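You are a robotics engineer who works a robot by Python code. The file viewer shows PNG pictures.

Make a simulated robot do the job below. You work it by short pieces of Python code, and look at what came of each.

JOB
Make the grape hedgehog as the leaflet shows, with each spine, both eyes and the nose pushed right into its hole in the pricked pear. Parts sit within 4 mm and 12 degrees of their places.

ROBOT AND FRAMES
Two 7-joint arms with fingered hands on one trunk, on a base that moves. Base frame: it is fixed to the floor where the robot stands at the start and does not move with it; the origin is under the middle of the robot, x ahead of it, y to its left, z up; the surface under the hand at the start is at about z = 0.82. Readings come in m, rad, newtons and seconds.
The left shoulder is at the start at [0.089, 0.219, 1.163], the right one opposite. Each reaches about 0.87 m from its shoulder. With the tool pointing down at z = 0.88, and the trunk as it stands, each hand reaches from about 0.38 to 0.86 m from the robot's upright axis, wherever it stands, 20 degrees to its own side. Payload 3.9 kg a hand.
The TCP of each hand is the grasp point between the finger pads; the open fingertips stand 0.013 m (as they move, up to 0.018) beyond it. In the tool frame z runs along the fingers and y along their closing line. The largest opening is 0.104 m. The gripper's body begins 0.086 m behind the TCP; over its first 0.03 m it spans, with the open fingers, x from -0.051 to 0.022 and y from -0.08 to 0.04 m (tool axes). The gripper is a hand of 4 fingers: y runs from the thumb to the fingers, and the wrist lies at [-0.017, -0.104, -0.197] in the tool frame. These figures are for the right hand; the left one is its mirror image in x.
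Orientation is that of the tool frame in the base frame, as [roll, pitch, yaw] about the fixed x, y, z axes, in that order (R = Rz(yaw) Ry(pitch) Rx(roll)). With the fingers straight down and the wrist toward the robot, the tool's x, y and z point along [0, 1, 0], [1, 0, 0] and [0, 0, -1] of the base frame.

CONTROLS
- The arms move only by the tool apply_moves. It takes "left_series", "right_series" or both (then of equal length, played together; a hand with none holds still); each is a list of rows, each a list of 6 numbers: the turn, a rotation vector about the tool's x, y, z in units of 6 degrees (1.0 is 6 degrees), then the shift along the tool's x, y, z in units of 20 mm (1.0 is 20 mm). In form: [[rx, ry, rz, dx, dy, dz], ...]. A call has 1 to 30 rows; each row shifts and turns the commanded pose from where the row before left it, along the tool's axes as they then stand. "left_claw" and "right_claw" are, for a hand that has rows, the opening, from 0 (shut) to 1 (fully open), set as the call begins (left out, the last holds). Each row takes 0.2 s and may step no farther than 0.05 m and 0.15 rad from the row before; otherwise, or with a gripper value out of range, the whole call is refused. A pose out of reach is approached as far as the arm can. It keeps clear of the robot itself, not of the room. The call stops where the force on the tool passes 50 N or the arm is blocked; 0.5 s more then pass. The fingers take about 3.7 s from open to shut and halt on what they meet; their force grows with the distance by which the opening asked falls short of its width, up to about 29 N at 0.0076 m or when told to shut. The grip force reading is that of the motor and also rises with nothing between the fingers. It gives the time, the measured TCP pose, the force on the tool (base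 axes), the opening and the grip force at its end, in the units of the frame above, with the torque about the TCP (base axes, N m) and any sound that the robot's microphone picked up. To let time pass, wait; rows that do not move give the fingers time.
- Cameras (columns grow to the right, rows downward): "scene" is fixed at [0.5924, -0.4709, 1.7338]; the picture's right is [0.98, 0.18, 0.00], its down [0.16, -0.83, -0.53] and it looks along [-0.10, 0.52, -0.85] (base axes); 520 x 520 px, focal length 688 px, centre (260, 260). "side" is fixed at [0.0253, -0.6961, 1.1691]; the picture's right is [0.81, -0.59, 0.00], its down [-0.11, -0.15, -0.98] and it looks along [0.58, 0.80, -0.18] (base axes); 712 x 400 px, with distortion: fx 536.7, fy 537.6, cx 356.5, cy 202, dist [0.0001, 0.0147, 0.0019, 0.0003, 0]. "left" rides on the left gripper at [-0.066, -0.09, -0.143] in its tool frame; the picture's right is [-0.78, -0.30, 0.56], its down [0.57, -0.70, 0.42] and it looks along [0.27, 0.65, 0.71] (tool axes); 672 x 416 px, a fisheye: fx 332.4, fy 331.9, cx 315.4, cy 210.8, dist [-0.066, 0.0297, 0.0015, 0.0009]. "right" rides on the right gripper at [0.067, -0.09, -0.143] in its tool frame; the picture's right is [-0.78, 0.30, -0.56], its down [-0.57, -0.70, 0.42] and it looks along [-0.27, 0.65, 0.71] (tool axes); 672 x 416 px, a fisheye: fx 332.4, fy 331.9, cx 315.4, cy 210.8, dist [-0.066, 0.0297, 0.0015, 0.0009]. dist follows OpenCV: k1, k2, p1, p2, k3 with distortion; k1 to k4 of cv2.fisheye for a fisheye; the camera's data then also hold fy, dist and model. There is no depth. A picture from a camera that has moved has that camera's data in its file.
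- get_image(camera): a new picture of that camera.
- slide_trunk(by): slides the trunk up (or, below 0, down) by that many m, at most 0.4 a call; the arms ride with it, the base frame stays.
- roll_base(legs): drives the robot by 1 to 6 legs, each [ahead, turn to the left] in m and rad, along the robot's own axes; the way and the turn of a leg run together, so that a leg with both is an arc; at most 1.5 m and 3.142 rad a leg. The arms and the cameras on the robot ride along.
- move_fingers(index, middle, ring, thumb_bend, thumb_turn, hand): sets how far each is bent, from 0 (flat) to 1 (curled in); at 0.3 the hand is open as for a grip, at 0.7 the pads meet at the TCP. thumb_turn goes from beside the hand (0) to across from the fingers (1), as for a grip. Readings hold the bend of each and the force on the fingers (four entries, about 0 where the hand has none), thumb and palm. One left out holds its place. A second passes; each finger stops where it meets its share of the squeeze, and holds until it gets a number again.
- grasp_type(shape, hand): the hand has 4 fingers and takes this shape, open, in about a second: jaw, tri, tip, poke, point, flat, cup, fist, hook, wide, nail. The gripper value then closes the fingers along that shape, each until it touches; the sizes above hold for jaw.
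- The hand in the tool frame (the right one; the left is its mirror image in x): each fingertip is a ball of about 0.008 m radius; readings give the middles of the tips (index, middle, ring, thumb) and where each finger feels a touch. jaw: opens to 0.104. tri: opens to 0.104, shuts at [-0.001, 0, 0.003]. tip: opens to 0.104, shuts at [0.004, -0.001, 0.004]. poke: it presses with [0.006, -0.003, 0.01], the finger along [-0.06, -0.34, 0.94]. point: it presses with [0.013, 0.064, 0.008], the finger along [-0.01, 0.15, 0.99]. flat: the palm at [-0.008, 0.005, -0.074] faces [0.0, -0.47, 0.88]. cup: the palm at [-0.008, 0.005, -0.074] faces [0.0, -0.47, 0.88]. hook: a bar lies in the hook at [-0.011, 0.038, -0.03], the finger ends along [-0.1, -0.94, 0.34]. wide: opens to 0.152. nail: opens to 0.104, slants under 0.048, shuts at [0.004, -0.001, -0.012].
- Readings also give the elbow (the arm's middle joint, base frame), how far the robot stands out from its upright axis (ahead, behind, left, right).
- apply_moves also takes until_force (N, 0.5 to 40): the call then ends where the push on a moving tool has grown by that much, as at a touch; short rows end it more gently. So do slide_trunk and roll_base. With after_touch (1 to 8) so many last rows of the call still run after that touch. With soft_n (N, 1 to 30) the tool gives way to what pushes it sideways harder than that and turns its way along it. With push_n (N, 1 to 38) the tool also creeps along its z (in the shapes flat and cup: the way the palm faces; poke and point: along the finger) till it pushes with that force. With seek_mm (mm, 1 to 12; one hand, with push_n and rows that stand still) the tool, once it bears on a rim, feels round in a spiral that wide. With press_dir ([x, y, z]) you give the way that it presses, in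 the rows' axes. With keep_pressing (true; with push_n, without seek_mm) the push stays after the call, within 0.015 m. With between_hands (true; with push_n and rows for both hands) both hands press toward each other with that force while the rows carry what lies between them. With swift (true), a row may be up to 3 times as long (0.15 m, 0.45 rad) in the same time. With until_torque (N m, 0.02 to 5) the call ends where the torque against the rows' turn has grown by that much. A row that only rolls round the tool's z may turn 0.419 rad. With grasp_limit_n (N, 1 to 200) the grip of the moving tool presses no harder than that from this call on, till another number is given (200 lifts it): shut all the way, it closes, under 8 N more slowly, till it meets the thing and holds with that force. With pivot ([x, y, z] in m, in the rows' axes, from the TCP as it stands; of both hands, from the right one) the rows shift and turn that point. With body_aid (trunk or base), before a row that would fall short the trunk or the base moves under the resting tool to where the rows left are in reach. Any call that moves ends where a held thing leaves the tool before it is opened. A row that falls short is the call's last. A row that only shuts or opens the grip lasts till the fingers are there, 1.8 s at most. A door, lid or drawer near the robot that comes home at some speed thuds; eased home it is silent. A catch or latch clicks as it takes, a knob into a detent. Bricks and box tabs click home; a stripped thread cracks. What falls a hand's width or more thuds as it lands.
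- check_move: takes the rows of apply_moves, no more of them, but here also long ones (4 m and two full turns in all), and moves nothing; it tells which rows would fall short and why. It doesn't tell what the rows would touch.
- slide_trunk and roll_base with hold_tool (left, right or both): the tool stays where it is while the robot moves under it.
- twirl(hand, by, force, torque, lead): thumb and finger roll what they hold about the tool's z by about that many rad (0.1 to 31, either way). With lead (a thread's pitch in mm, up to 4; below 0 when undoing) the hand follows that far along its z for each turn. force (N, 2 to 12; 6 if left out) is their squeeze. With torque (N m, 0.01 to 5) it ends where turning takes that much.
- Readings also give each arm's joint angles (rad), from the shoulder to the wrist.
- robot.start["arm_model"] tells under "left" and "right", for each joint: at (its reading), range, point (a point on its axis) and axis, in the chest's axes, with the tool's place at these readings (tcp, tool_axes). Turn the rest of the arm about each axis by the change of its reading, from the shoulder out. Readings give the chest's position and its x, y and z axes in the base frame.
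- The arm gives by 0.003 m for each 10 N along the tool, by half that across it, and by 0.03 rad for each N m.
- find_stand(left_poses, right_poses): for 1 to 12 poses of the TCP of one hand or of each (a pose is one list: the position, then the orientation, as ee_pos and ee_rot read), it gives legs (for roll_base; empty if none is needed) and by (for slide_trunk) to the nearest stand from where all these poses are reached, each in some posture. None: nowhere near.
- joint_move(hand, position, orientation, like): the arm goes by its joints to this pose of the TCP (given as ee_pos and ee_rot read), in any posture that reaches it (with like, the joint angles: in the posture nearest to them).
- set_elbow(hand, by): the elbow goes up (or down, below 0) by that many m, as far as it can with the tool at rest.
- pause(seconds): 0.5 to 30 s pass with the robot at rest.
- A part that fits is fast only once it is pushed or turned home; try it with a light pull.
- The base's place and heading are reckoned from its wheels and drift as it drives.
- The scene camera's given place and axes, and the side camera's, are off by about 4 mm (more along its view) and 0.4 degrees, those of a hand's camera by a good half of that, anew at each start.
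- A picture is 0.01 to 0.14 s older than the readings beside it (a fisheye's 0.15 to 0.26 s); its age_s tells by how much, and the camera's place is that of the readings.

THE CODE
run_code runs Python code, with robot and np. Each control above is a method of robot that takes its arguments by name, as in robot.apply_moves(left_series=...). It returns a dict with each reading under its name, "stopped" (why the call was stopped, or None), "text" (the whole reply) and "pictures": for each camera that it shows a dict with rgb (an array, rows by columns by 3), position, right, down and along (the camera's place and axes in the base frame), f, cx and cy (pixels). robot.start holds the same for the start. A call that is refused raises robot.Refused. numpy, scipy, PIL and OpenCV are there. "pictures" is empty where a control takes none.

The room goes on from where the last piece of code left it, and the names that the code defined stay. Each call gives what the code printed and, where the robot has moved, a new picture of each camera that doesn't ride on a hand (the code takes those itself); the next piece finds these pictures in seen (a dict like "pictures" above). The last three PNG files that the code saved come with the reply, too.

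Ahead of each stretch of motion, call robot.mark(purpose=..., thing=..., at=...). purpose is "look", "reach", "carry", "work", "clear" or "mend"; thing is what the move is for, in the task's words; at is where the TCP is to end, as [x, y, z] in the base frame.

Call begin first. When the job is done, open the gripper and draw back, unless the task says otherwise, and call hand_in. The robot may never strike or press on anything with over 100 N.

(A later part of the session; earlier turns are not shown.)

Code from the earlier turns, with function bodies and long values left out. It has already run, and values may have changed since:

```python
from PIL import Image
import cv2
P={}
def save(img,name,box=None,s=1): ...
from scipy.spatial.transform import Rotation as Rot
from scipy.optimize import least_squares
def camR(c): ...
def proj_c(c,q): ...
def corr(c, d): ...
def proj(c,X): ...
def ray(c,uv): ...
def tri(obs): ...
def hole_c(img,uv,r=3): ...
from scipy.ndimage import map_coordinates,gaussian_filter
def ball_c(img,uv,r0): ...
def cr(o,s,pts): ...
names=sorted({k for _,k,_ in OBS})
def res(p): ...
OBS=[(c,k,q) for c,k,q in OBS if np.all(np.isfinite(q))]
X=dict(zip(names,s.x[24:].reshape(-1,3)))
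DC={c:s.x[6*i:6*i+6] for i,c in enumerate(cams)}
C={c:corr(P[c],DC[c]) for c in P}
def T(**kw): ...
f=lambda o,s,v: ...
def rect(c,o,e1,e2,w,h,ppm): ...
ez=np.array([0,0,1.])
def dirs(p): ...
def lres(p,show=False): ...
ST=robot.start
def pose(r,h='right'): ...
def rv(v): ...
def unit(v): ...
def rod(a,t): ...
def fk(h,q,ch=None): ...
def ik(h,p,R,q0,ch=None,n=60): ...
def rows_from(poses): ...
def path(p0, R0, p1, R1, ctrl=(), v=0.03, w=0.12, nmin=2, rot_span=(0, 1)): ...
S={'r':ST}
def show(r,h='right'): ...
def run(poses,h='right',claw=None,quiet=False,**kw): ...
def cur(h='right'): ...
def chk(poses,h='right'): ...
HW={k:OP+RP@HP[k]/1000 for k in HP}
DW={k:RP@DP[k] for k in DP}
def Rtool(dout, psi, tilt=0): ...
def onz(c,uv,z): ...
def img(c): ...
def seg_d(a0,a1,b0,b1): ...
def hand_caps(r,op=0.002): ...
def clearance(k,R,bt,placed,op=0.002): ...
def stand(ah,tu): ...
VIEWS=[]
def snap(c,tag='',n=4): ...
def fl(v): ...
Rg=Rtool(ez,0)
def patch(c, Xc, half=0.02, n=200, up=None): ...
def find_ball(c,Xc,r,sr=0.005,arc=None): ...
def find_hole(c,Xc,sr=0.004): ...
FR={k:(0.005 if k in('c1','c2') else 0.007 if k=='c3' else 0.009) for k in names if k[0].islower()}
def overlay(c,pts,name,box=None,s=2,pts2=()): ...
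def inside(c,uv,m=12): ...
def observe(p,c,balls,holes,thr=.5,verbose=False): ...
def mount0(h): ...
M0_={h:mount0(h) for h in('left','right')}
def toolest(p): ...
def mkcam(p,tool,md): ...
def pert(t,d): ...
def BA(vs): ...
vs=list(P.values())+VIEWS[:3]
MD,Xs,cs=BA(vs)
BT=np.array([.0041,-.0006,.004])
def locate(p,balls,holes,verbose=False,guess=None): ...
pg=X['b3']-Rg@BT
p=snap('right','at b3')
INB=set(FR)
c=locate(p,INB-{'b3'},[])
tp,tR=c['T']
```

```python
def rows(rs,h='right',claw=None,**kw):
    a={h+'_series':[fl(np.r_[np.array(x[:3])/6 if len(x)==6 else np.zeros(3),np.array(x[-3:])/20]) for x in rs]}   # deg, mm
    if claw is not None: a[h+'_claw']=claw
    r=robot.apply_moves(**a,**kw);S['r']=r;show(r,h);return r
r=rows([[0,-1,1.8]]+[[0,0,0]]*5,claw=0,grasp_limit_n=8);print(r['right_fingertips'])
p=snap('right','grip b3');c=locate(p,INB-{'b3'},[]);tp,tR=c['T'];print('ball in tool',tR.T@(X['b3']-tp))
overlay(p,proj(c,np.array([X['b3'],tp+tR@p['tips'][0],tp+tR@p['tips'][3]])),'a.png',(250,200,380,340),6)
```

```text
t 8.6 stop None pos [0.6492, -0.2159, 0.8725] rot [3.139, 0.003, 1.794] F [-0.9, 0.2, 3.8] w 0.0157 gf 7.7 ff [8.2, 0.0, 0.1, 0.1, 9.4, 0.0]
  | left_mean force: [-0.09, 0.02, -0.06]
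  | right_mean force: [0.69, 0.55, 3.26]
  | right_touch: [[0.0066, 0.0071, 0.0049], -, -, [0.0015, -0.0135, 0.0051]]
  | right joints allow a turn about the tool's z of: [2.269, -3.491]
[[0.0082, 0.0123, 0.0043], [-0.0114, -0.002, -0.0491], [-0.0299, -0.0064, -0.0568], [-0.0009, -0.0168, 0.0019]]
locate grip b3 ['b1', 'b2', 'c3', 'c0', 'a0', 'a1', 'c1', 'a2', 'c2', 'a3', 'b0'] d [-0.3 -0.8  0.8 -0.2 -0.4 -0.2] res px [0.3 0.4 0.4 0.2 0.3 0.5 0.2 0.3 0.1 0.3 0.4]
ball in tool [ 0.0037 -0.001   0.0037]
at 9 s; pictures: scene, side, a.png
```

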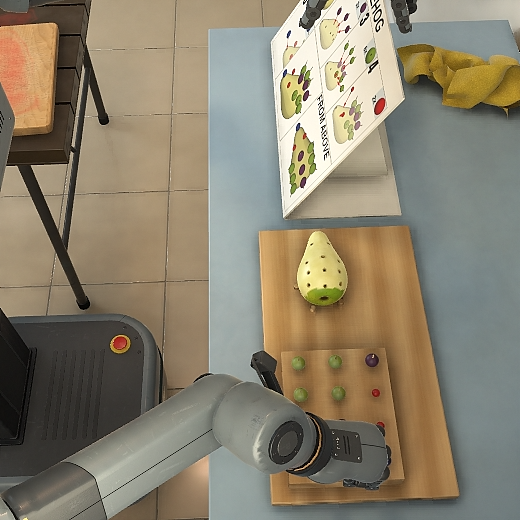

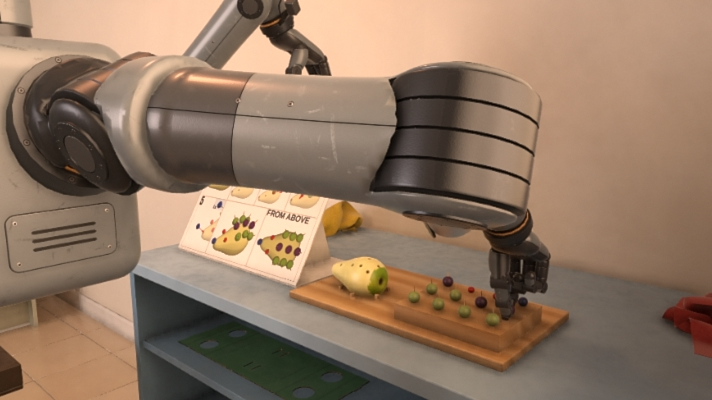

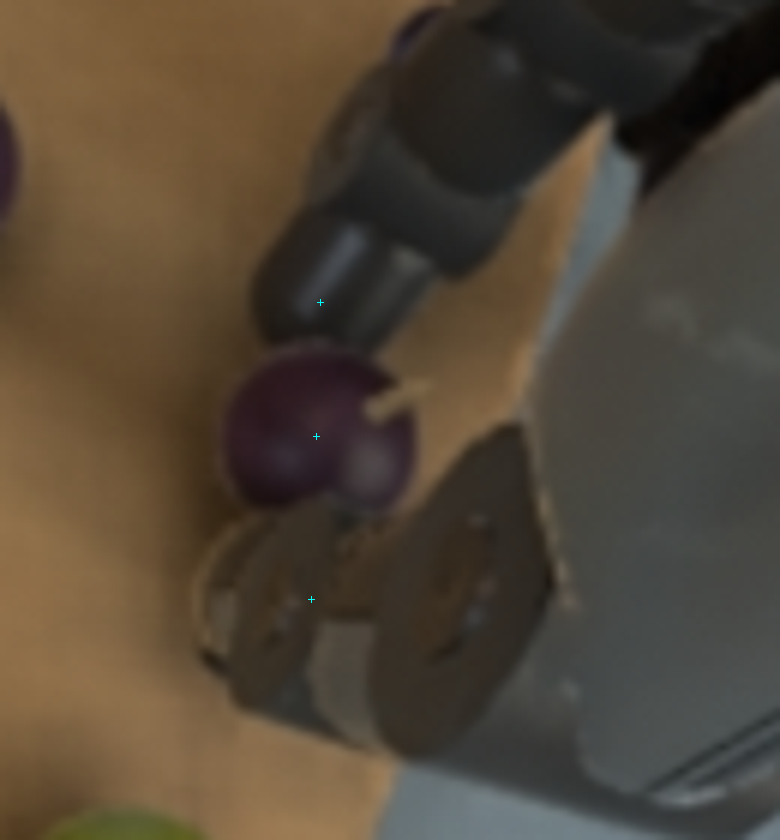

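```python
robot.mark(purpose='carry',thing='purple grape spine',at=fl(X['M1']+DW['M1']*0.0137))
r=rows([[0,0,-3],[0,0,-6],[0,0,-9],[0,0,-12],[0,0,-12],[0,0,-8]]);print(r['right_fingertips'])
INB.discard('b3')
p=snap('right','lift b3');c=locate(p,INB,[]);tp,tR=c['T']
bw=tp+tR@np.array([.0037,-.001,.0037])
overlay(p,proj(c,np.array([bw,bw-ez*.03,bw+ez*.017])),'a.png',(250,200,380,340),7)
q=snap('side');q=dict(C['side'],rgb=q['rgb']);save(patch(q,bw-ez*.01,.04,640)['rgb'],'s.png')
```

```text
t 10.1 stop None pos [0.6482, -0.2167, 0.9197] rot [3.141, 0.001, 1.795] F [-0.9, 0.8, -0.4] w 0.0164 gf 3.6 ff [3.2, 0.1, 0.0, 0.0, 3.1, 0.1]
  | right_touch: [[0.0043, 0.0086, 0.004], -, -, [0.0008, -0.0107, 0.0032]]
  | right joints allow a turn about the tool's z of: [2.269, -3.491]
[[0.0077, 0.0132, 0.0044], [-0.0111, -0.0024, -0.0545], [-0.0301, -0.0054, -0.0614], [0.0006, -0.0163, 0.0013]]
locate lift b3 ['b1', 'b2', 'c3', 'c0', 'a0', 'a1', 'c1', 'a2', 'c2', 'a3', 'b0'] d [-2.2 -0.7 -0.7  0.5 -0.  -4.4] res px [0.1 0.3 0.3 0.1 0.2 0.1 0.1 0.4 0.2 0.3 0.3]
at 10 s; pictures: scene, side, a.png, s.png
```

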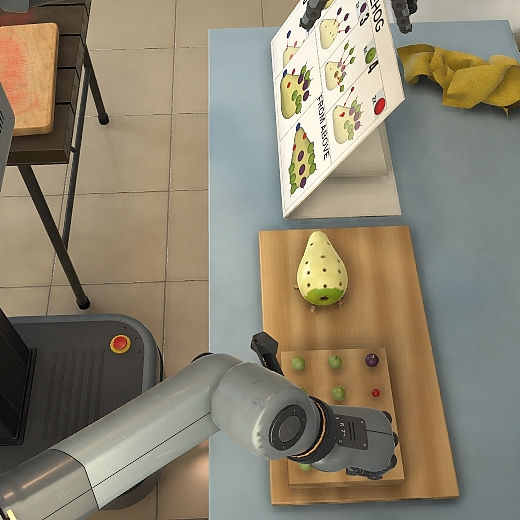

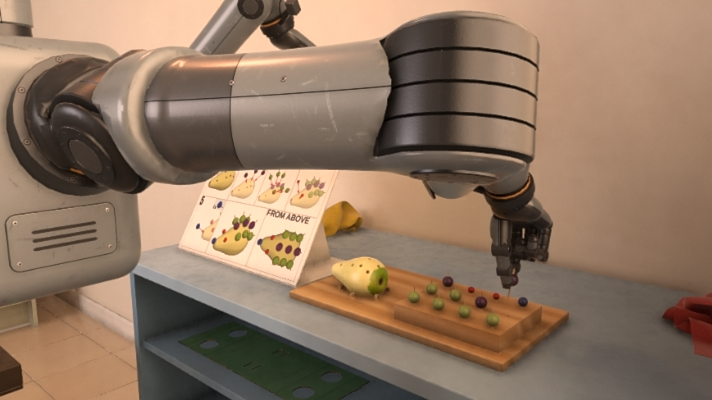

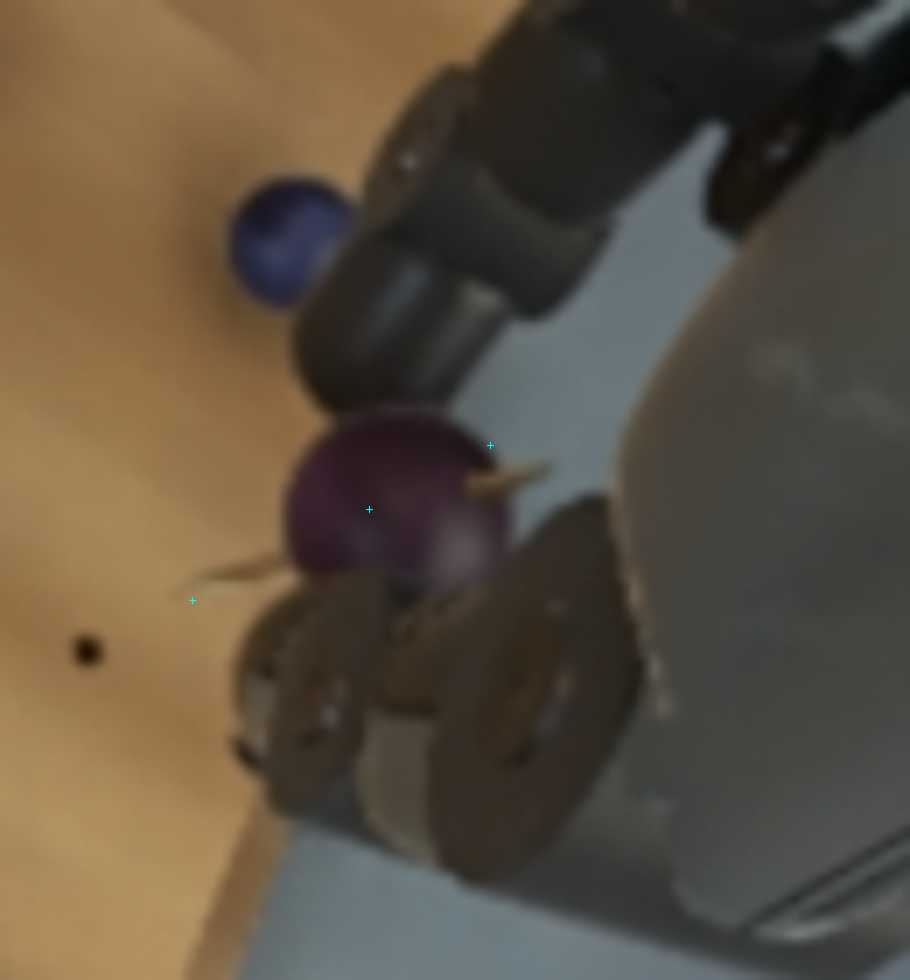

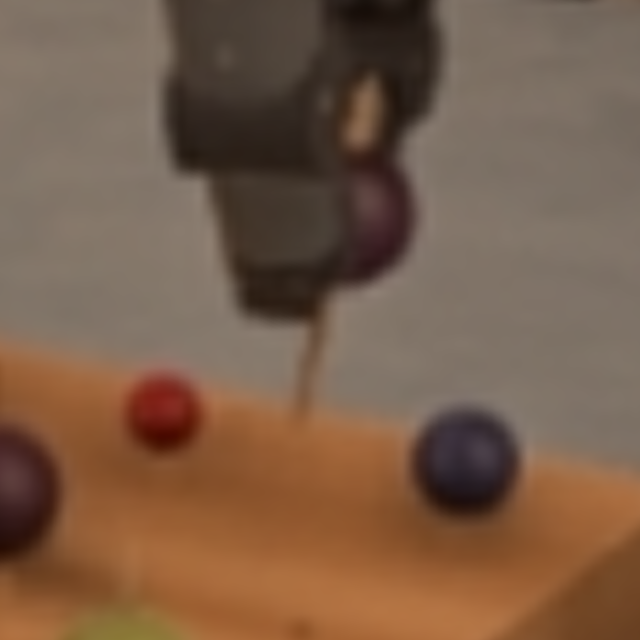

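```python
p=snap('right','lift b3 b');c=locate(p,INB,[]);tp,tR=c['T'];print(p['position'],VIEWS[-3]['position'],p['age_s'])
bw=tp+tR@np.array([.002,-.001,.0037])
q,rr,ok=find_ball(c,bw,.009,arc=(160,400));print(q,rr,ok)
sv=snap('side',n=8);sv=dict(C['side'],rgb=sv['rgb']);q2,rr,ok=find_ball(sv,bw,.009,arc=(-70,80));print(q2,rr,ok)
b=tri([(c,q),(sv,q2)]);print(tR.T@(b-tp),proj(c,b)-q,proj(sv,b)-q2)
v1=patch(c,b-ez*.008,.025,800);v2=patch(sv,b-ez*.008,.04,800)
def gam(a,g=.7): return (255*(a/255.)**g).astype(np.uint8)
save(gam(v1['rgb']),'a.png');save(gam(v2['rgb']),'s.png')
```

```text
locate lift b3 b ['b1', 'b2', 'c3', 'c0', 'a0', 'a1', 'c1', 'a2', 'c2', 'a3', 'b0'] d [-2.2 -0.6 -0.4  0.6  0.  -4.4] res px [0.1 0.2 0.3 0.2 0.2 0.2 0.1 0.4 0.2 0.3 0.3]
[ 0.5464 -0.1714  1.0621] [ 0.5464 -0.1714  1.0621] 0.228
[306.4044 274.036 ] 0.009233280779019656 0.6341463414634146
[511.6458 279.4338] 0.008868689844979058 0.8780487804878049
[ 0.0016 -0.0018 -0.    ] [[ 1.9297 -0.4664]] [[-0.6348  0.4082]]
at 10 s; pictures: a.png, s.png
```

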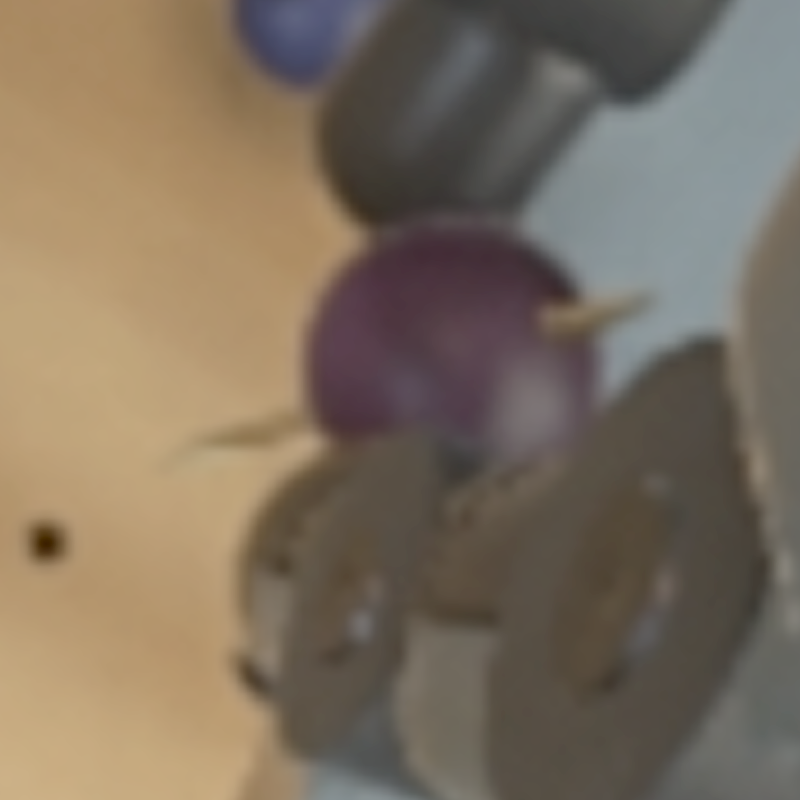

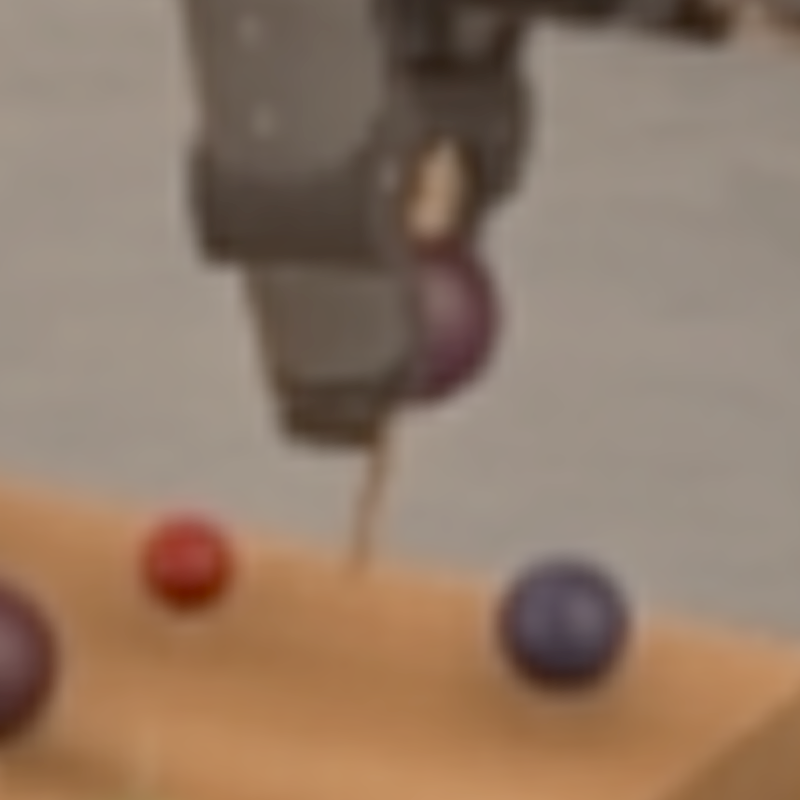

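```python
r=robot.pause(seconds=0.5);S['r']=r;show(r);print(r['right_fingertips'])
p=snap('right','lift b3 c');c=locate(p,INB,[]);tp,tR=c['T']
bw=tp+tR@np.array([.002,-.001,.0037])
q,rr,ok=find_ball(c,bw,.009,arc=(160,400));print(q,rr,ok)
sv=snap('side',n=8);sv=dict(C['side'],rgb=sv['rgb']);q2,rr,ok=find_ball(sv,bw,.009,arc=(-70,80));print(q2,rr,ok)
b=tri([(c,q),(sv,q2)]);print(tR.T@(b-tp),proj(c,b)-q,proj(sv,b)-q2)
v1=patch(c,b-ez*.008,.025,800);v2=patch(sv,b-ez*.008,.04,800)
save(gam(v1['rgb']),'a.png');overlay(dict(v2,rgb=gam(v2['rgb'])),proj(v2,tp+p['tips']@tR.T),'s.png',s=1)
```

```text
t 10.6 stop None pos [0.6485, -0.2167, 0.92] rot [3.141, 0.001, 1.795] F [0.1, -0.3, -0.4] w 0.0164 gf 3.6 ff [3.1, 0.0, 0.0, 0.1, 3.1, 0.0]
  | left_mean force: [-0.11, -0.02, 0.32]
  | right_mean force: [0.46, -0.45, -0.35]
  | right_touch: [[0.0047, 0.0084, 0.0041], -, -, [0.0006, -0.0103, 0.0028]]
[[0.0077, 0.0132, 0.0044], [-0.0111, -0.0024, -0.0545], [-0.0301, -0.0054, -0.0614], [0.0006, -0.0163, 0.0013]]
locate lift b3 c ['b1', 'b2', 'c3', 'c0', 'a0', 'a1', 'c1', 'a2', 'c2', 'a3', 'b0'] d [-0.5 -1.  -1.5  0.1  0.3  0.2] res px [0.2 0.1 0.3 0.2 0.  0.2 0.  0.4 0.1 0.1 0.1]
[306.4103 273.8983] 0.009195854412188844 0.6829268292682927
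[511.902  278.8909] 0.008919437070231354 0.8048780487804879
[ 0.0008 -0.0002  0.0038] [[ 0.1944 -0.047 ]] [[-0.0654  0.042 ]]
at 11 s; pictures: scene, side, a.png, s.png
```

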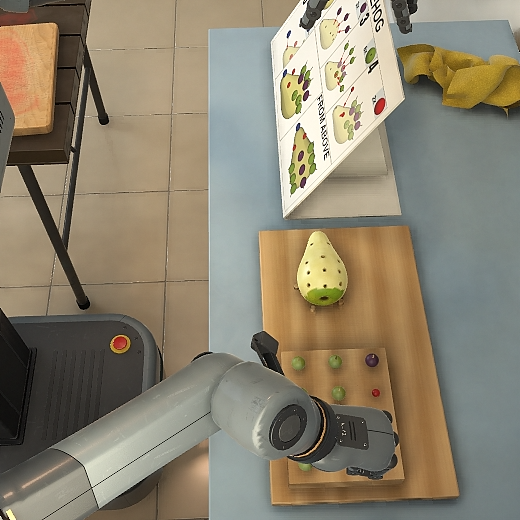

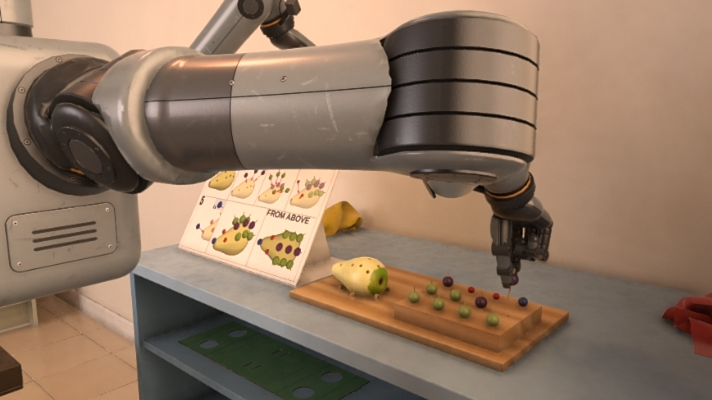

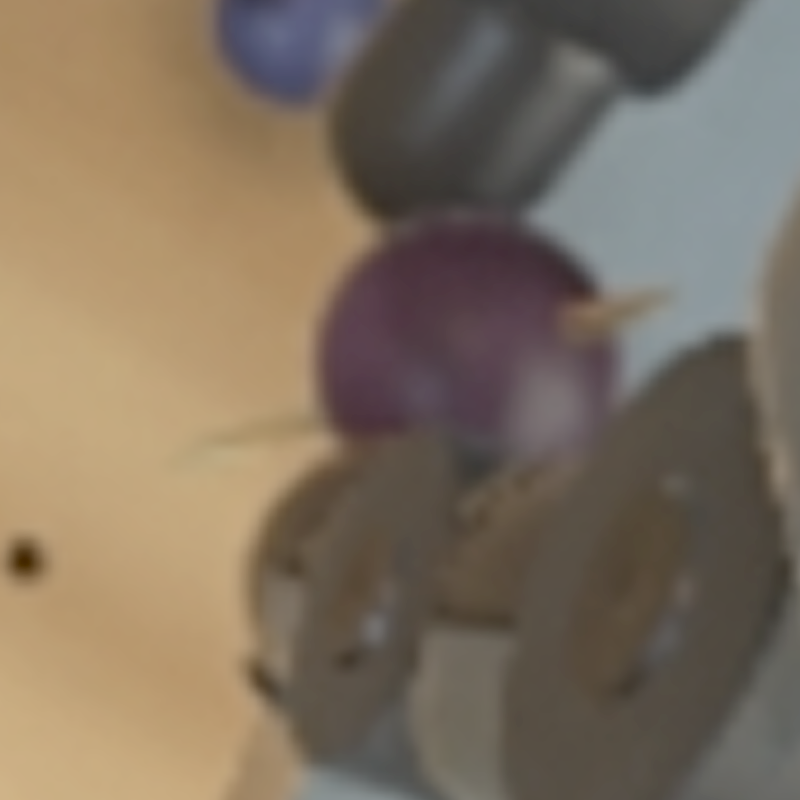

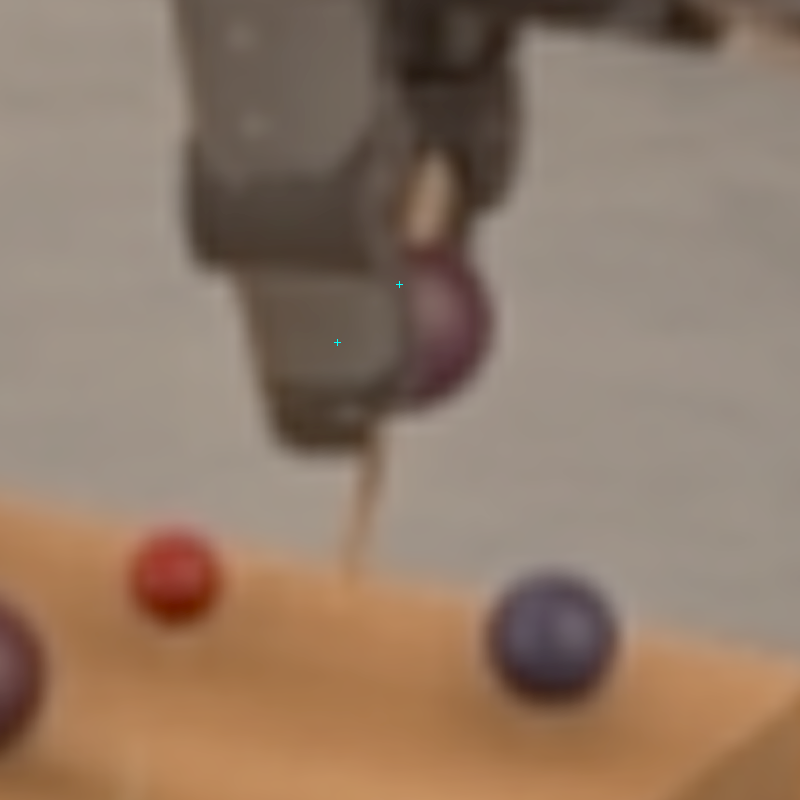

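```python
def plane(v,a,b_): return unit(np.cross(ray(v,a)[0],ray(v,b_)[0]))
d=unit(np.cross(plane(v1,(675,290),(168,466)),plane(v2,(400,320),(350,578))));d*=-np.sign(d[2])
print('dir tool',tR.T@d,np.degrees(np.arccos(d@tR[:,2])))
def along(v,uv,b,d):
    r_=ray(v,uv)[0];return np.linalg.lstsq(np.array([d,-r_]).T,v['position']-b,rcond=None)[0][0]
print('tip',along(v1,(165,467),b,d),'top',along(v1,(678,289),b,d),'top base',along(v1,(570,331),b,d),'side tip',along(v2,(349,590),b,d))
pp=[v for v in VIEWS if v['tag']=='grip b3'][0]
for k in ['b2','c0']:
    v=patch(p['c'],X[k],.02,600,up=ez);overlay(dict(v,rgb=gam(v['rgb'])),proj(v,np.array([X[k]+ez*h for h in(0,.009,.016,.018,.02)])),k+'.png',s=1)
hb=onz(v1,(24,560),0.859);print('block hole',hb,X['b3'])
```

```text
dir tool [ 0.133  -0.0254  0.9908] 7.784110613268464
tip 0.032021718603900455 top -0.01825524086602787 top base -0.00909916076784123 side tip 0.02912347608643907
block hole [ 0.6475 -0.213   0.859 ] [ 0.6477 -0.2132  0.8682]
at 11 s; pictures: b2.png, c0.png
```

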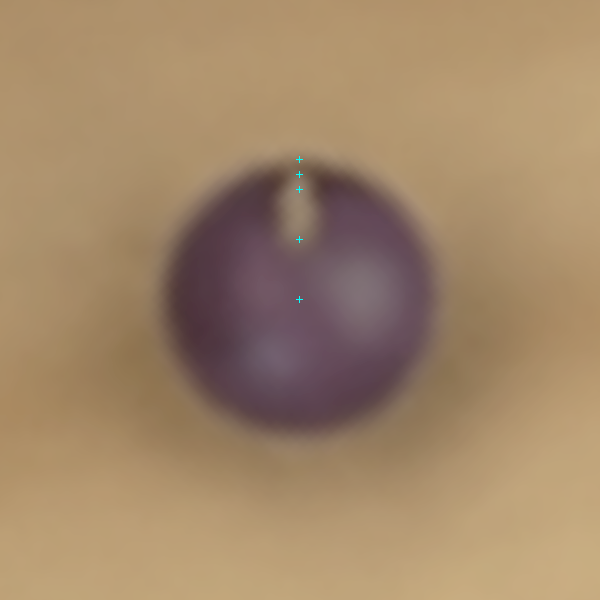

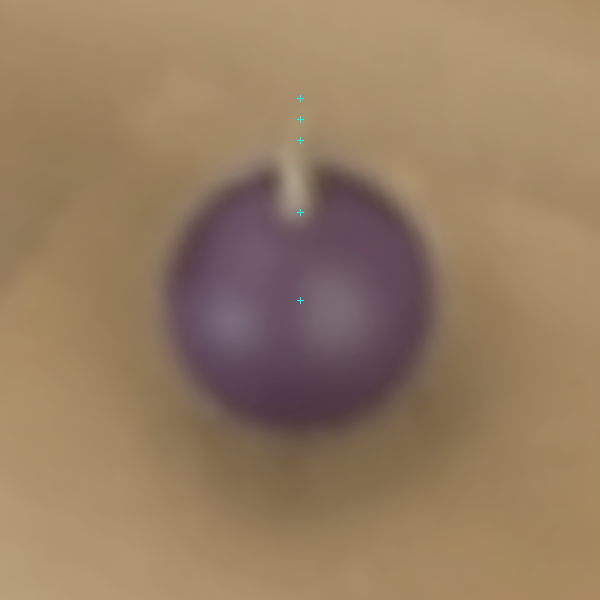

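```python
G=dict(b=tR.T@(b-tp),d=tR.T@d,L=.032)
def align(a,b_):
    ax=np.cross(a,b_);s_=np.linalg.norm(ax);return np.eye(3) if s_<1e-9 else rod(ax/s_,np.arctan2(s_,a@b_))
def target(k,Rnom,gap):
    # pose with the pick on the hole's axis, its point gap above the mouth
    R=align(Rnom@G['d'],-DW[k])@Rnom
    return X[k]+DW[k]*(gap+G['L'])-R@G['b'],R
def still(ps,n=2): return ps+[ps[-1]]*n
K='M1';Rn=Rtool(DW[K],0);p1,R1=target(K,Rn,.008)
ps=path(tp,tR,p1,R1,ctrl=[tp+ez*.06,p1+DW[K]*.05],v=.03);print(len(ps),chk(ps))
r=run(still(ps));print(p1,r['right_fingertips'])
FREE=set(HW)
p=snap('right','pre M1');c=locate(p,INB,FREE,verbose=True);tp,tR=c['T']
save(p['rgb'],'r.png',s=2)
def inspect(c,k,name='a.png',half=.035,n=900,mark=True):
    tp,tR=c['T'] if c['cam']=='right' else CUR['T'];b=tp+tR@G['b'];d=tR@G['d']
    v=patch(c,(b+X[k])/2,half,n);v['rgb']=gam(v['rgb'],.8)
    overlay(v,proj(v,np.array([b,b+d*G['L']]+([b-d*.018] if G['L']>.03 else []))) if mark else [],name,s=1,pts2=proj(v,np.array([X[k],X[k]+DW[k]*.008])) if mark else []);return v
CUR=c;v1=inspect(c,K)
lv=snap('left');lv=dict(C['left'],rgb=lv['rgb']);sv=snap('side');sv=dict(C['side'],rgb=sv['rgb'])
v2=inspect(sv,K,'s.png',.045,600);v3=inspect(lv,K,'l.png',.045,600)
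Image.fromarray(np.hstack([np.array(Image.open('s.png')),np.array(Image.open('l.png'))])).save('sl.png')
import os;os.remove('s.png');os.remove('l.png')
```

```text
17 every row is in reach
right fingertips at the last pose, as now bent (base frame): [[0.595, 0.046, 0.937], [0.583, 0.023, 0.994], [0.585, 0.004, 1.002], [0.568, 0.033, 0.938]]
t 14.3 stop None pos [0.5837, 0.0369, 0.9398] rot [3.118, -0.017, 1.799] F [1.2, 0.6, 0.1] w 0.016 gf 3.4 ff [2.7, 0.0, 0.1, 0.0, 2.8, 0.0]
  | left_mean force: [0.19, -0.23, 0.03]
  | right_mean force: [0.26, 0.12, -0.24]
  | right_touch: [[0.0053, 0.0084, 0.004], -, -, [0.0004, -0.009, 0.0027]]
  | right joints allow a turn about the tool's z of: [1.745, -4.014]
[0.5857 0.0366 0.9382] [[0.0077, 0.0132, 0.0044], [-0.0116, -0.0029, -0.053], [-0.03, -0.0046, -0.061], [-0.0004, -0.0155, 0.0024]]
b1 [-0.2829 -0.3718] 0.84
b2 [-0.4375 -0.4743] 0.93
c3 [-0.649  -0.3912] 0.8
c0 [ 1.8861 -1.6793] 0.41
c1 [-0.549  -0.4225] 0.7
c2 [-0.4995 -0.5216] 0.75
b0 [-0.471  -0.3251] 0.8
N2 [-0.3619 -0.2604] 0.64 0.08
M0 [-0.7069 -0.5345] 0.89 0.08
NO [-2.4811  0.8271] 0.42 0.32
N1 [-0.7188 -0.5578] 0.92 0.03
M1 [-0.633  -0.4279] 0.84 0.05
EN [-0.3798 -0.5568] 0.9 0.07
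N0 [-0.4063 -0.5807] 0.92 0.04
locate pre M1 ['b1', 'b2', 'c3', 'c1', 'c2', 'b0', 'N2', 'M0', 'N1', 'M1', 'EN', 'N0'] d [-0.8 -0.5 -1.  -0.1 -0.4  0.2] res px [0.2 0.1 0.2 0.1 0.1 0.1 0.3 0.2 0.2 0.1 0.2 0.1]
at 14 s; pictures: scene, side, r.png, a.png, sl.png
```

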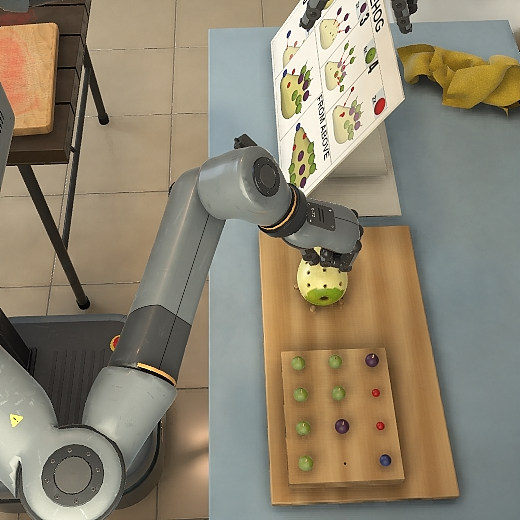

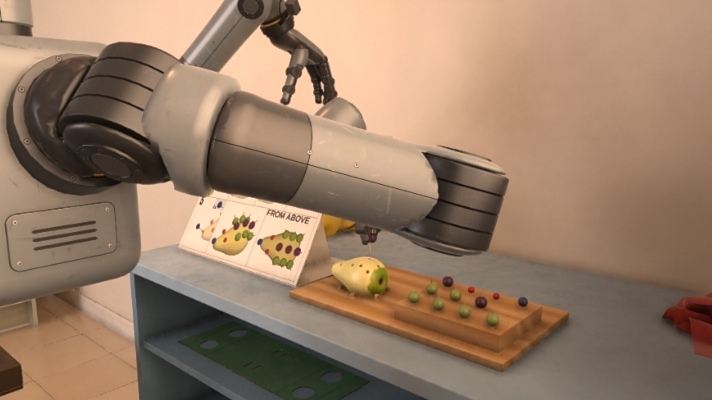

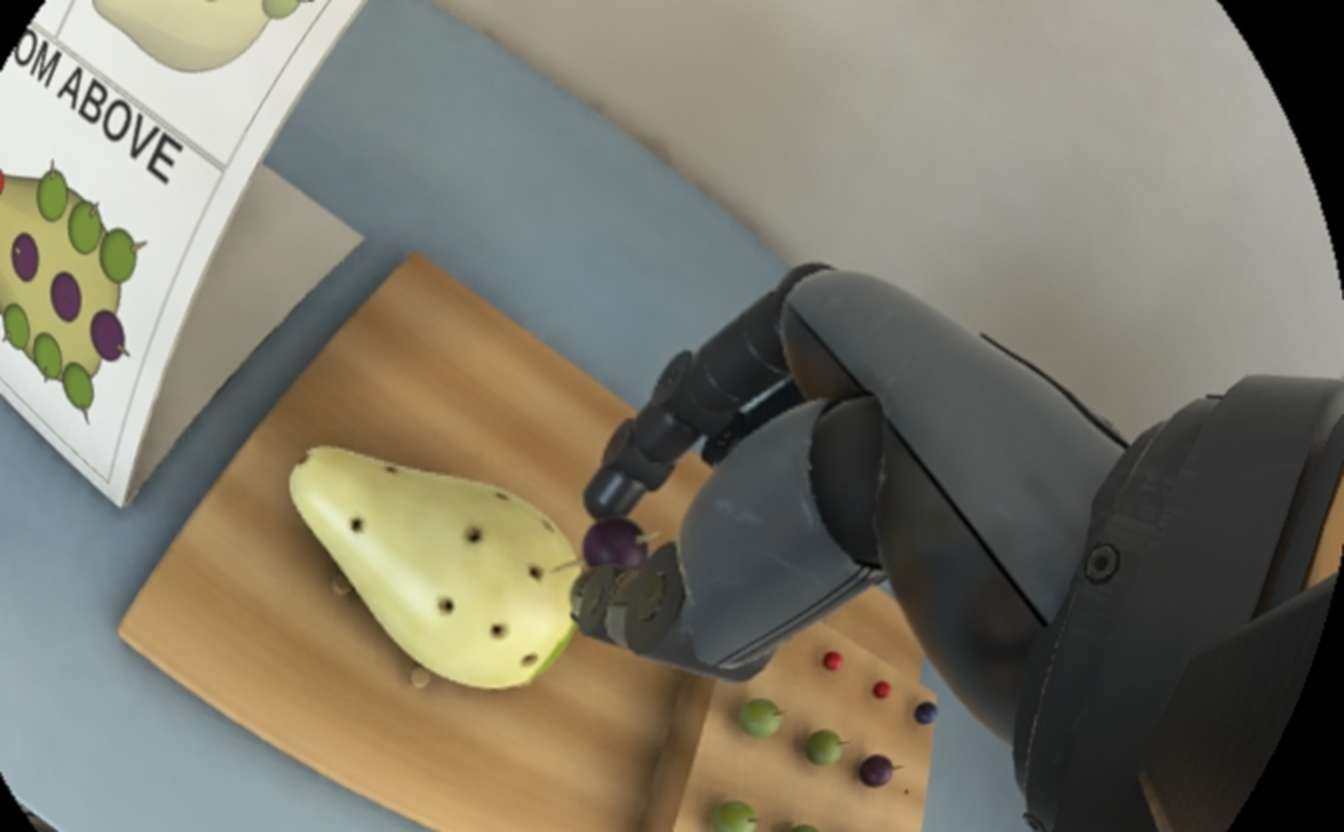

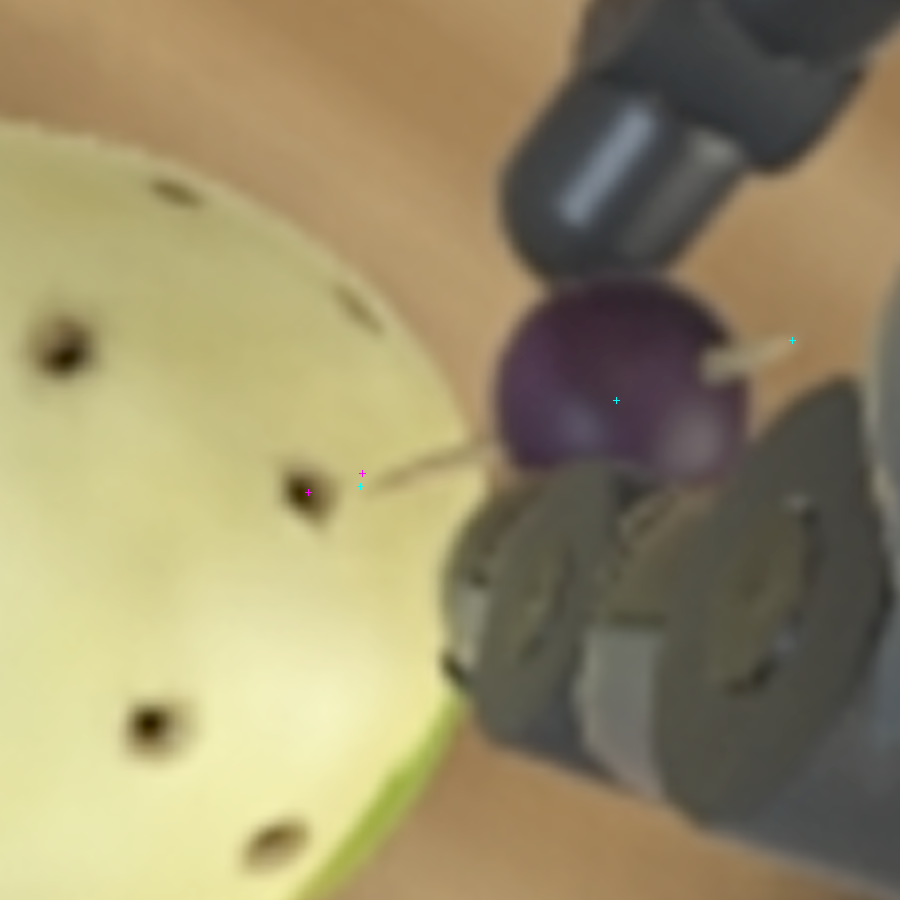

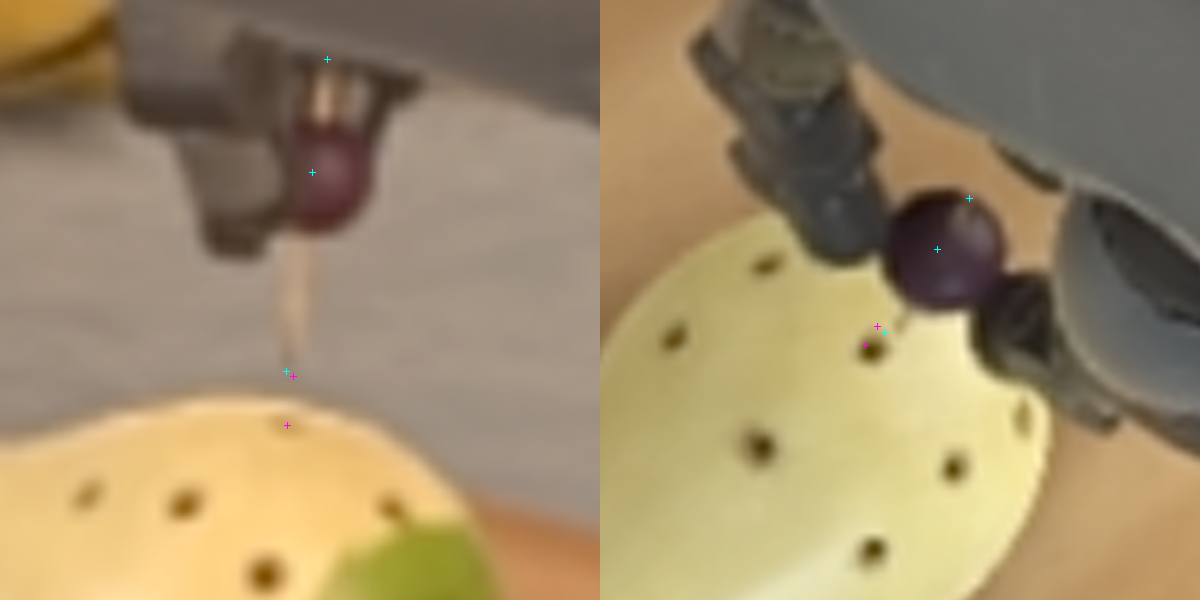

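```python
def aux(cam,balls=None,holes=None,quiet=True):
    # a fixed or resting camera, re-aimed on the features near the pear
    p=snap(cam);VIEWS.pop()
    if cam=='left': c=mkcam(p,toolest(p),MD['left'])
    else: c=dict(C[cam],rgb=p['rgb'])
    o=observe(p,c,INB if balls is None else balls,FREE if holes is None else holes,thr=.75);ks=list(o)
    if len(ks)>=3:
        e=np.array([o[k] for k in ks])-proj(c,np.array([X[k] for k in ks]));m=np.median(e,0);c['cx']+=m[0];c['cy']+=m[1]
        if not quiet: print(cam,ks,m,np.abs(e-m).max(0))
    return c
def fit_part(c,balls=(),pts=(),lines=(),r=.009,sb=.002,sd=.15):
    # balls: (cam,uv,sigma mm); pts: (cam,uv,distance along the pick,sigma mm); lines: (cam,uv,sigma mm)
    tp,tR=c['T'];b0,d0=G['b'].copy(),G['d'].copy();e1=unit(np.cross(d0,[0,1,0]));e2=np.cross(d0,e1)
    def f(x):
        b=tp+tR@(b0+x[:3]);d=tR@unit(d0+x[3]*e1+x[4]*e2);o=[x[:3]/sb,x[3:]/sd]
        for v,uv,l,s_ in [(v,uv,0,s_) for v,uv,s_ in balls]+list(pts):
            o.append(np.cross(b+d*l-v['position'],ray(v,uv)[0])/s_*1000)
        for v,uv,s_ in lines:
            o.append([unit(np.cross(d,ray(v,uv)[0]))@(b-v['position'])/s_*1000])
        return np.concatenate(o)
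    s_=least_squares(f,np.zeros(5),x_scale=[.001]*3+[.03]*2,loss='soft_l1');x=s_.x
    G['b']=b0+x[:3];G['d']=unit(d0+x[3]*e1+x[4]*e2);print('part b',G['b']*1000,'d',G['d'],'res',np.round(s_.fun[5:],1))
def status(c,k):
    tp,tR=c['T'];b=tp+tR@G['b'];d=tR@G['d'];t=b+d*G['L']-X[k];g=t@DW[k];h=(b-X[k])@DW[k]
    print(f'gap {g*1000:.1f} tip off (tool)',tR.T@(t-g*DW[k])*1000,f'ball height {h*1000:.1f} off',tR.T@(b-X[k]-h*DW[k])*1000,'angle',np.degrees(np.arccos(-d@DW[k])).round(1))
def autoballs(c,others,r=.009):
    tp,tR=c['T'];b=tp+tR@G['b'];o=[]
    q,rr,ok=find_ball(c,b,r,sr=.004,arc=(160,390));print('right',q,round(rr*1000,2),round(ok,2));o.append((c,q,.15))
    for v in others:
        q,rr,ok=find_ball(v,b,r,sr=.004);print(v['cam'],q-proj(v,b)[0],round(rr*1000,2),round(ok,2))
        if ok>.45: o.append((v,q,.4 if v['cam']=='left' else .7))
    return o
lv=aux('left',quiet=False);sv=aux('side',quiet=False)
bs=autoballs(c,[lv,sv])
fit_part(c,bs,[(v1,(362,490),.032,.3),(v1,(800,342),-.018,.4),(v1,(712,368),-.009,.4)],[(v2,(291,360),.6),(v3,(299,325),.6)])
status(c,K)
```

```text
left ['c1', 'c2', 'F1', 'N2', 'M0', 'F0', 'EF', 'N1', 'M1', 'EN', 'N0'] [0.4302 0.2224] [0.1843 0.4171]
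side ['b1', 'b2', 'c3', 'c1', 'c2', 'N2', 'N1', 'EN', 'N0'] [0.0174 0.0057] [0.1497 0.2197]
right [307.1233 273.9489] 9.1 0.76
left [ 0.1324 -0.2129] 9.08 0.7
side [0.0349 0.1964] 9.03 0.51
part b [ 0.4785 -0.1024  3.7847] d [ 0.1354 -0.039   0.99  ] res [ 0.3  0.   0.2  0.1  0.1 -0.  -0.3  0.3  0.4  0.1 -0.1  0.1 -0.3  0.2 -0.3 -0.4 -1.1  0.  -0.7 -1.5]
gap 9.1 tip off (tool) [-0.0759 -1.9432 -0.0377] ball height 41.1 off [-0.1064 -1.478  -0.022 ] angle 0.8
at 14 s; pictures: none, as the robot has not moved
```

```python
def goto_gap(c,k,gap,n=3,rot=True,nstill=2,**kw):
    tp,tR=c['T'];t=tp+tR@(G['b']+G['d']*G['L'])-X[k];g0=t@DW[k]
    ps=[(tp,tR)]
    for i in range(1,n+1):
        g=g0+(gap-g0)*i/n;p1,R1=target(k,tR,g)
        if not rot: R1=tR;p1=X[k]+DW[k]*g-tR@(G['b']+G['d']*G['L'])
        ps.append((p1,R1))
    return run(still(ps,nstill),**kw)
def look(k,tag='',others=('side','left'),r=.009,holes=None):
    global CUR,v1,v2,v3,AUX
    p=snap('right',tag+k);c=locate(p,INB,(FREE-{k}) if holes is None else holes);CUR=c
    AUX=[aux(o,holes=FREE-{k}) for o in others]
    return c
def pics(k,half=.03,mark=True):
    global v1,VV
    v1=inspect(CUR,k,'a.png',half,900,mark);VV=[inspect(v,k,f'/tmp/x{i}.png',half*1.4,600,mark) for i,v in enumerate(AUX)]
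    if VV: Image.fromarray(np.hstack([np.array(Image.open(f'/tmp/x{i}.png')) for i in range(len(VV))])).save('sl.png')
    for i in range(len(VV)): os.remove(f'/tmp/x{i}.png')
r=goto_gap(c,K,.0005,rot=False)
c=look(K,'mouth');fit_part(c,autoballs(c,AUX),sb=.001);status(c,K);pics(K)
```

```text
t 15.4 stop None pos [0.5867, 0.0377, 0.9317] rot [3.118, -0.017, 1.801] F [-0.1, -0.1, -0.5] w 0.016 gf 3.9 ff [2.7, 0.1, 0.0, 0.0, 2.7, 0.0]
  | left_mean force: [0.27, -0.06, -0.24]
  | right_mean force: [0.06, -0.2, 0.0]
  | right_touch: [[0.0047, 0.0088, 0.0033], -, -, [-0.0002, -0.009, 0.0025]]
  | right joints allow a turn about the tool's z of: [1.745, -4.014]
locate mouthM1 ['b1', 'b2', 'c3', 'c0', 'c1', 'c2', 'b0', 'N2', 'M0', 'N1', 'EN', 'N0'] d [-0.5 -1.5 -1.7  0.3  0.6 -0. ] res px [0.2 0.1 0.2 0.1 0.2 0.2 0.2 0.3 0.3 0.  0.2 0. ]
right [307.1406 274.0435] 9.16 0.73
side [0.2849 0.4203] 8.77 0.46
left [0.1133 0.3496] 9.21 0.77
part b [ 0.3944 -0.0437  4.037 ] d [ 0.1354 -0.039   0.99  ] res [ 0.  -0.3  0.1 -0.6  0.3 -0.6  0.1  1.1 -0.3]
gap 0.1 tip off (tool) [0.0133 1.2789 0.0293] ball height 32.1 off [-0.0006  1.7543  0.0428] angle 0.9
at 15 s; pictures: scene, side, a.png, sl.png
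```

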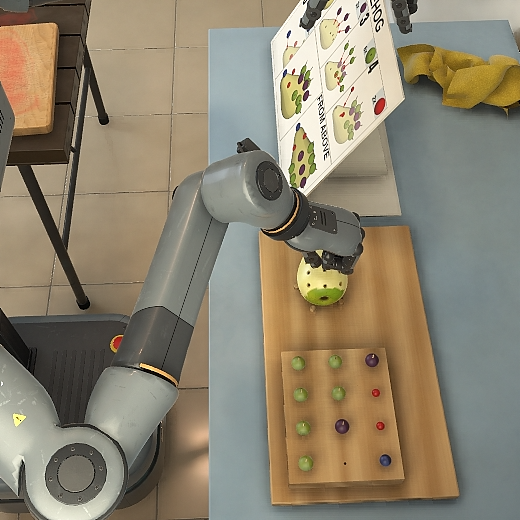

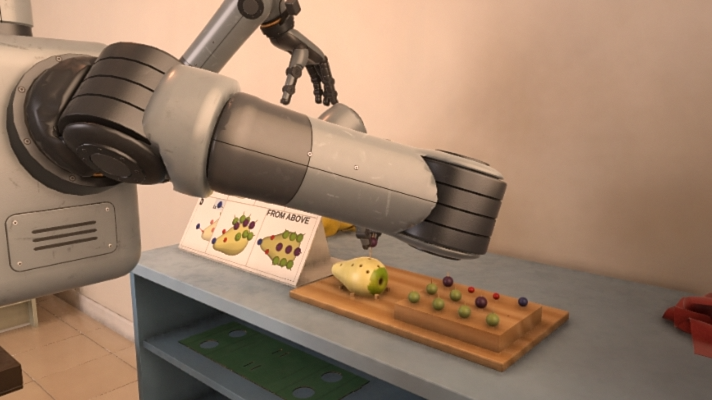

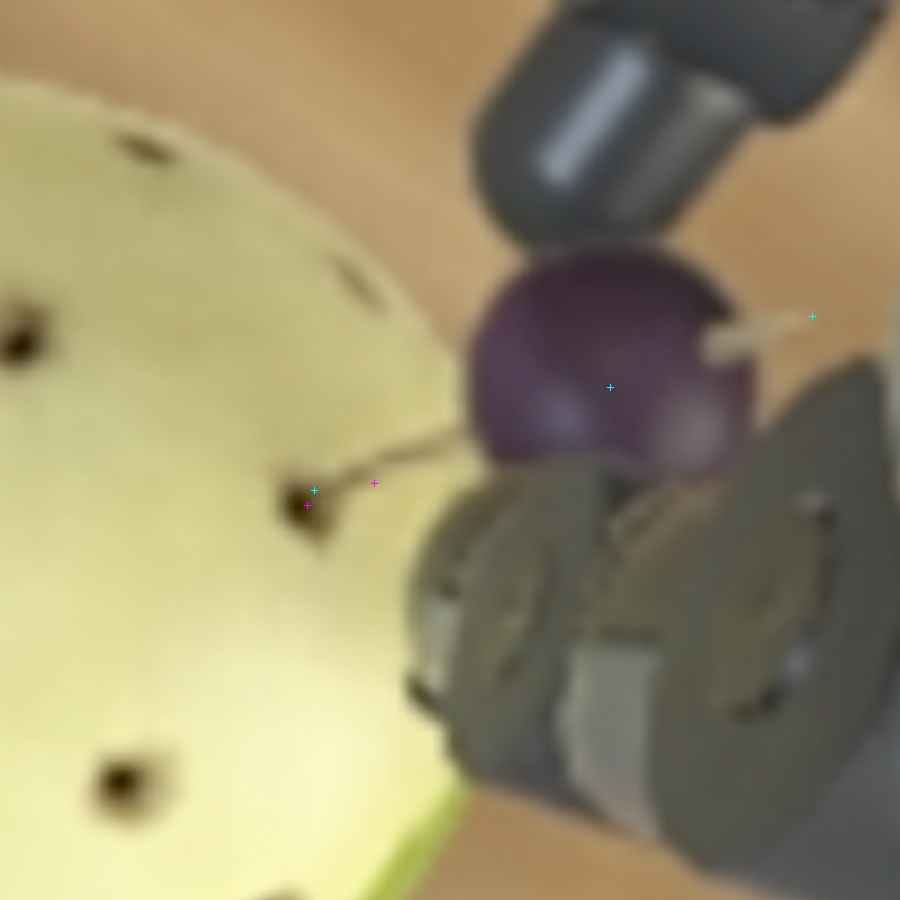

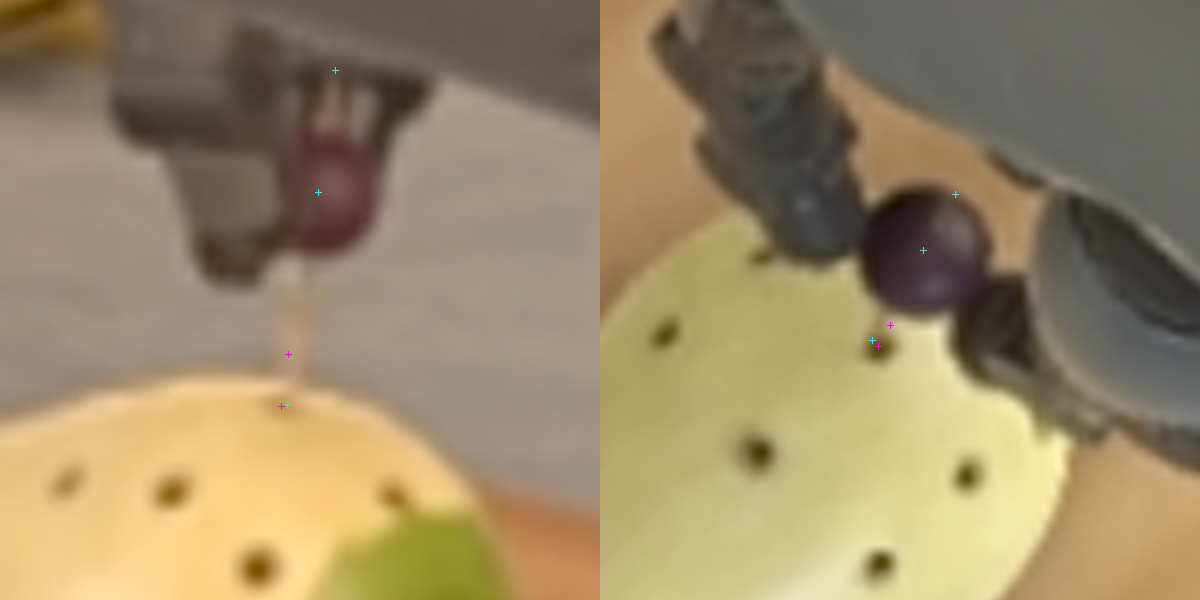

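```python
def slide(c,k,gaps,nstill=2,gain=1,**kw):
    tp,tR=c['T'];mid=G['b']+G['d']*G['L']*.7;t=tp+tR@mid-X[k];g=t@DW[k];off=t-g*DW[k];g0=g-G['L']*.3
    ps=[(tp,tR)]+[(tp-gain*off+DW[k]*(x/1000-g0),tR) for x in gaps]
    return run(still(ps,nstill),**kw)
robot.mark(purpose='work',thing='purple grape spine',at=fl(target(K,c['T'][1],-.023)[0]))
r=slide(c,K,[-.5,-2,-5,-8,-11,-14],until_force=2.5)
c=look(K,'in');fit_part(c,autoballs(c,AUX),sb=.001);status(c,K);pics(K)
```

```text
t 17.2 stop None pos [0.5848, 0.0385, 0.9174] rot [3.118, -0.017, 1.801] F [-0.3, -0.5, -1.1] w 0.0162 gf 3.4 ff [3.1, 0.0, 0.0, 0.0, 2.7, 0.0]
  | left_mean force: [0.03, 0.2, 0.64]
  | right_mean force: [0.28, 0.78, -0.09]
  | right_touch: [[0.0057, 0.0081, 0.0043], -, -, [0.0014, -0.0092, 0.0035]]
  | right joints allow a turn about the tool's z of: [1.745, -4.014]
locate inM1 ['b1', 'b2', 'c3', 'c1', 'c2', 'b0', 'N2', 'M0', 'N1', 'EN', 'N0'] d [ 0.3 -0.7 -1.7 -0.2  0.6 -0.7] res px [0.2 0.1 0.6 0.1 0.2 0.2 0.3 0.4 0.1 0.2 0. ]
right [306.6589 273.8839] 9.26 0.63
side [0.3582 0.0659] 8.48 0.3
left [-0.2731  0.2554] 9.07 0.72
part b [ 0.6971 -0.0543  4.0758] d [ 0.1354 -0.039   0.99  ] res [-0.1 -0.  -0.1  0.4  0.1  0.1]
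gap -14.9 tip off (tool) [-0.7676 -0.6852  0.0876] ball height 17.1 off [-0.7938 -0.2069  0.1028] angle 0.9
at 17 s; pictures: scene, side, a.png, sl.png
```

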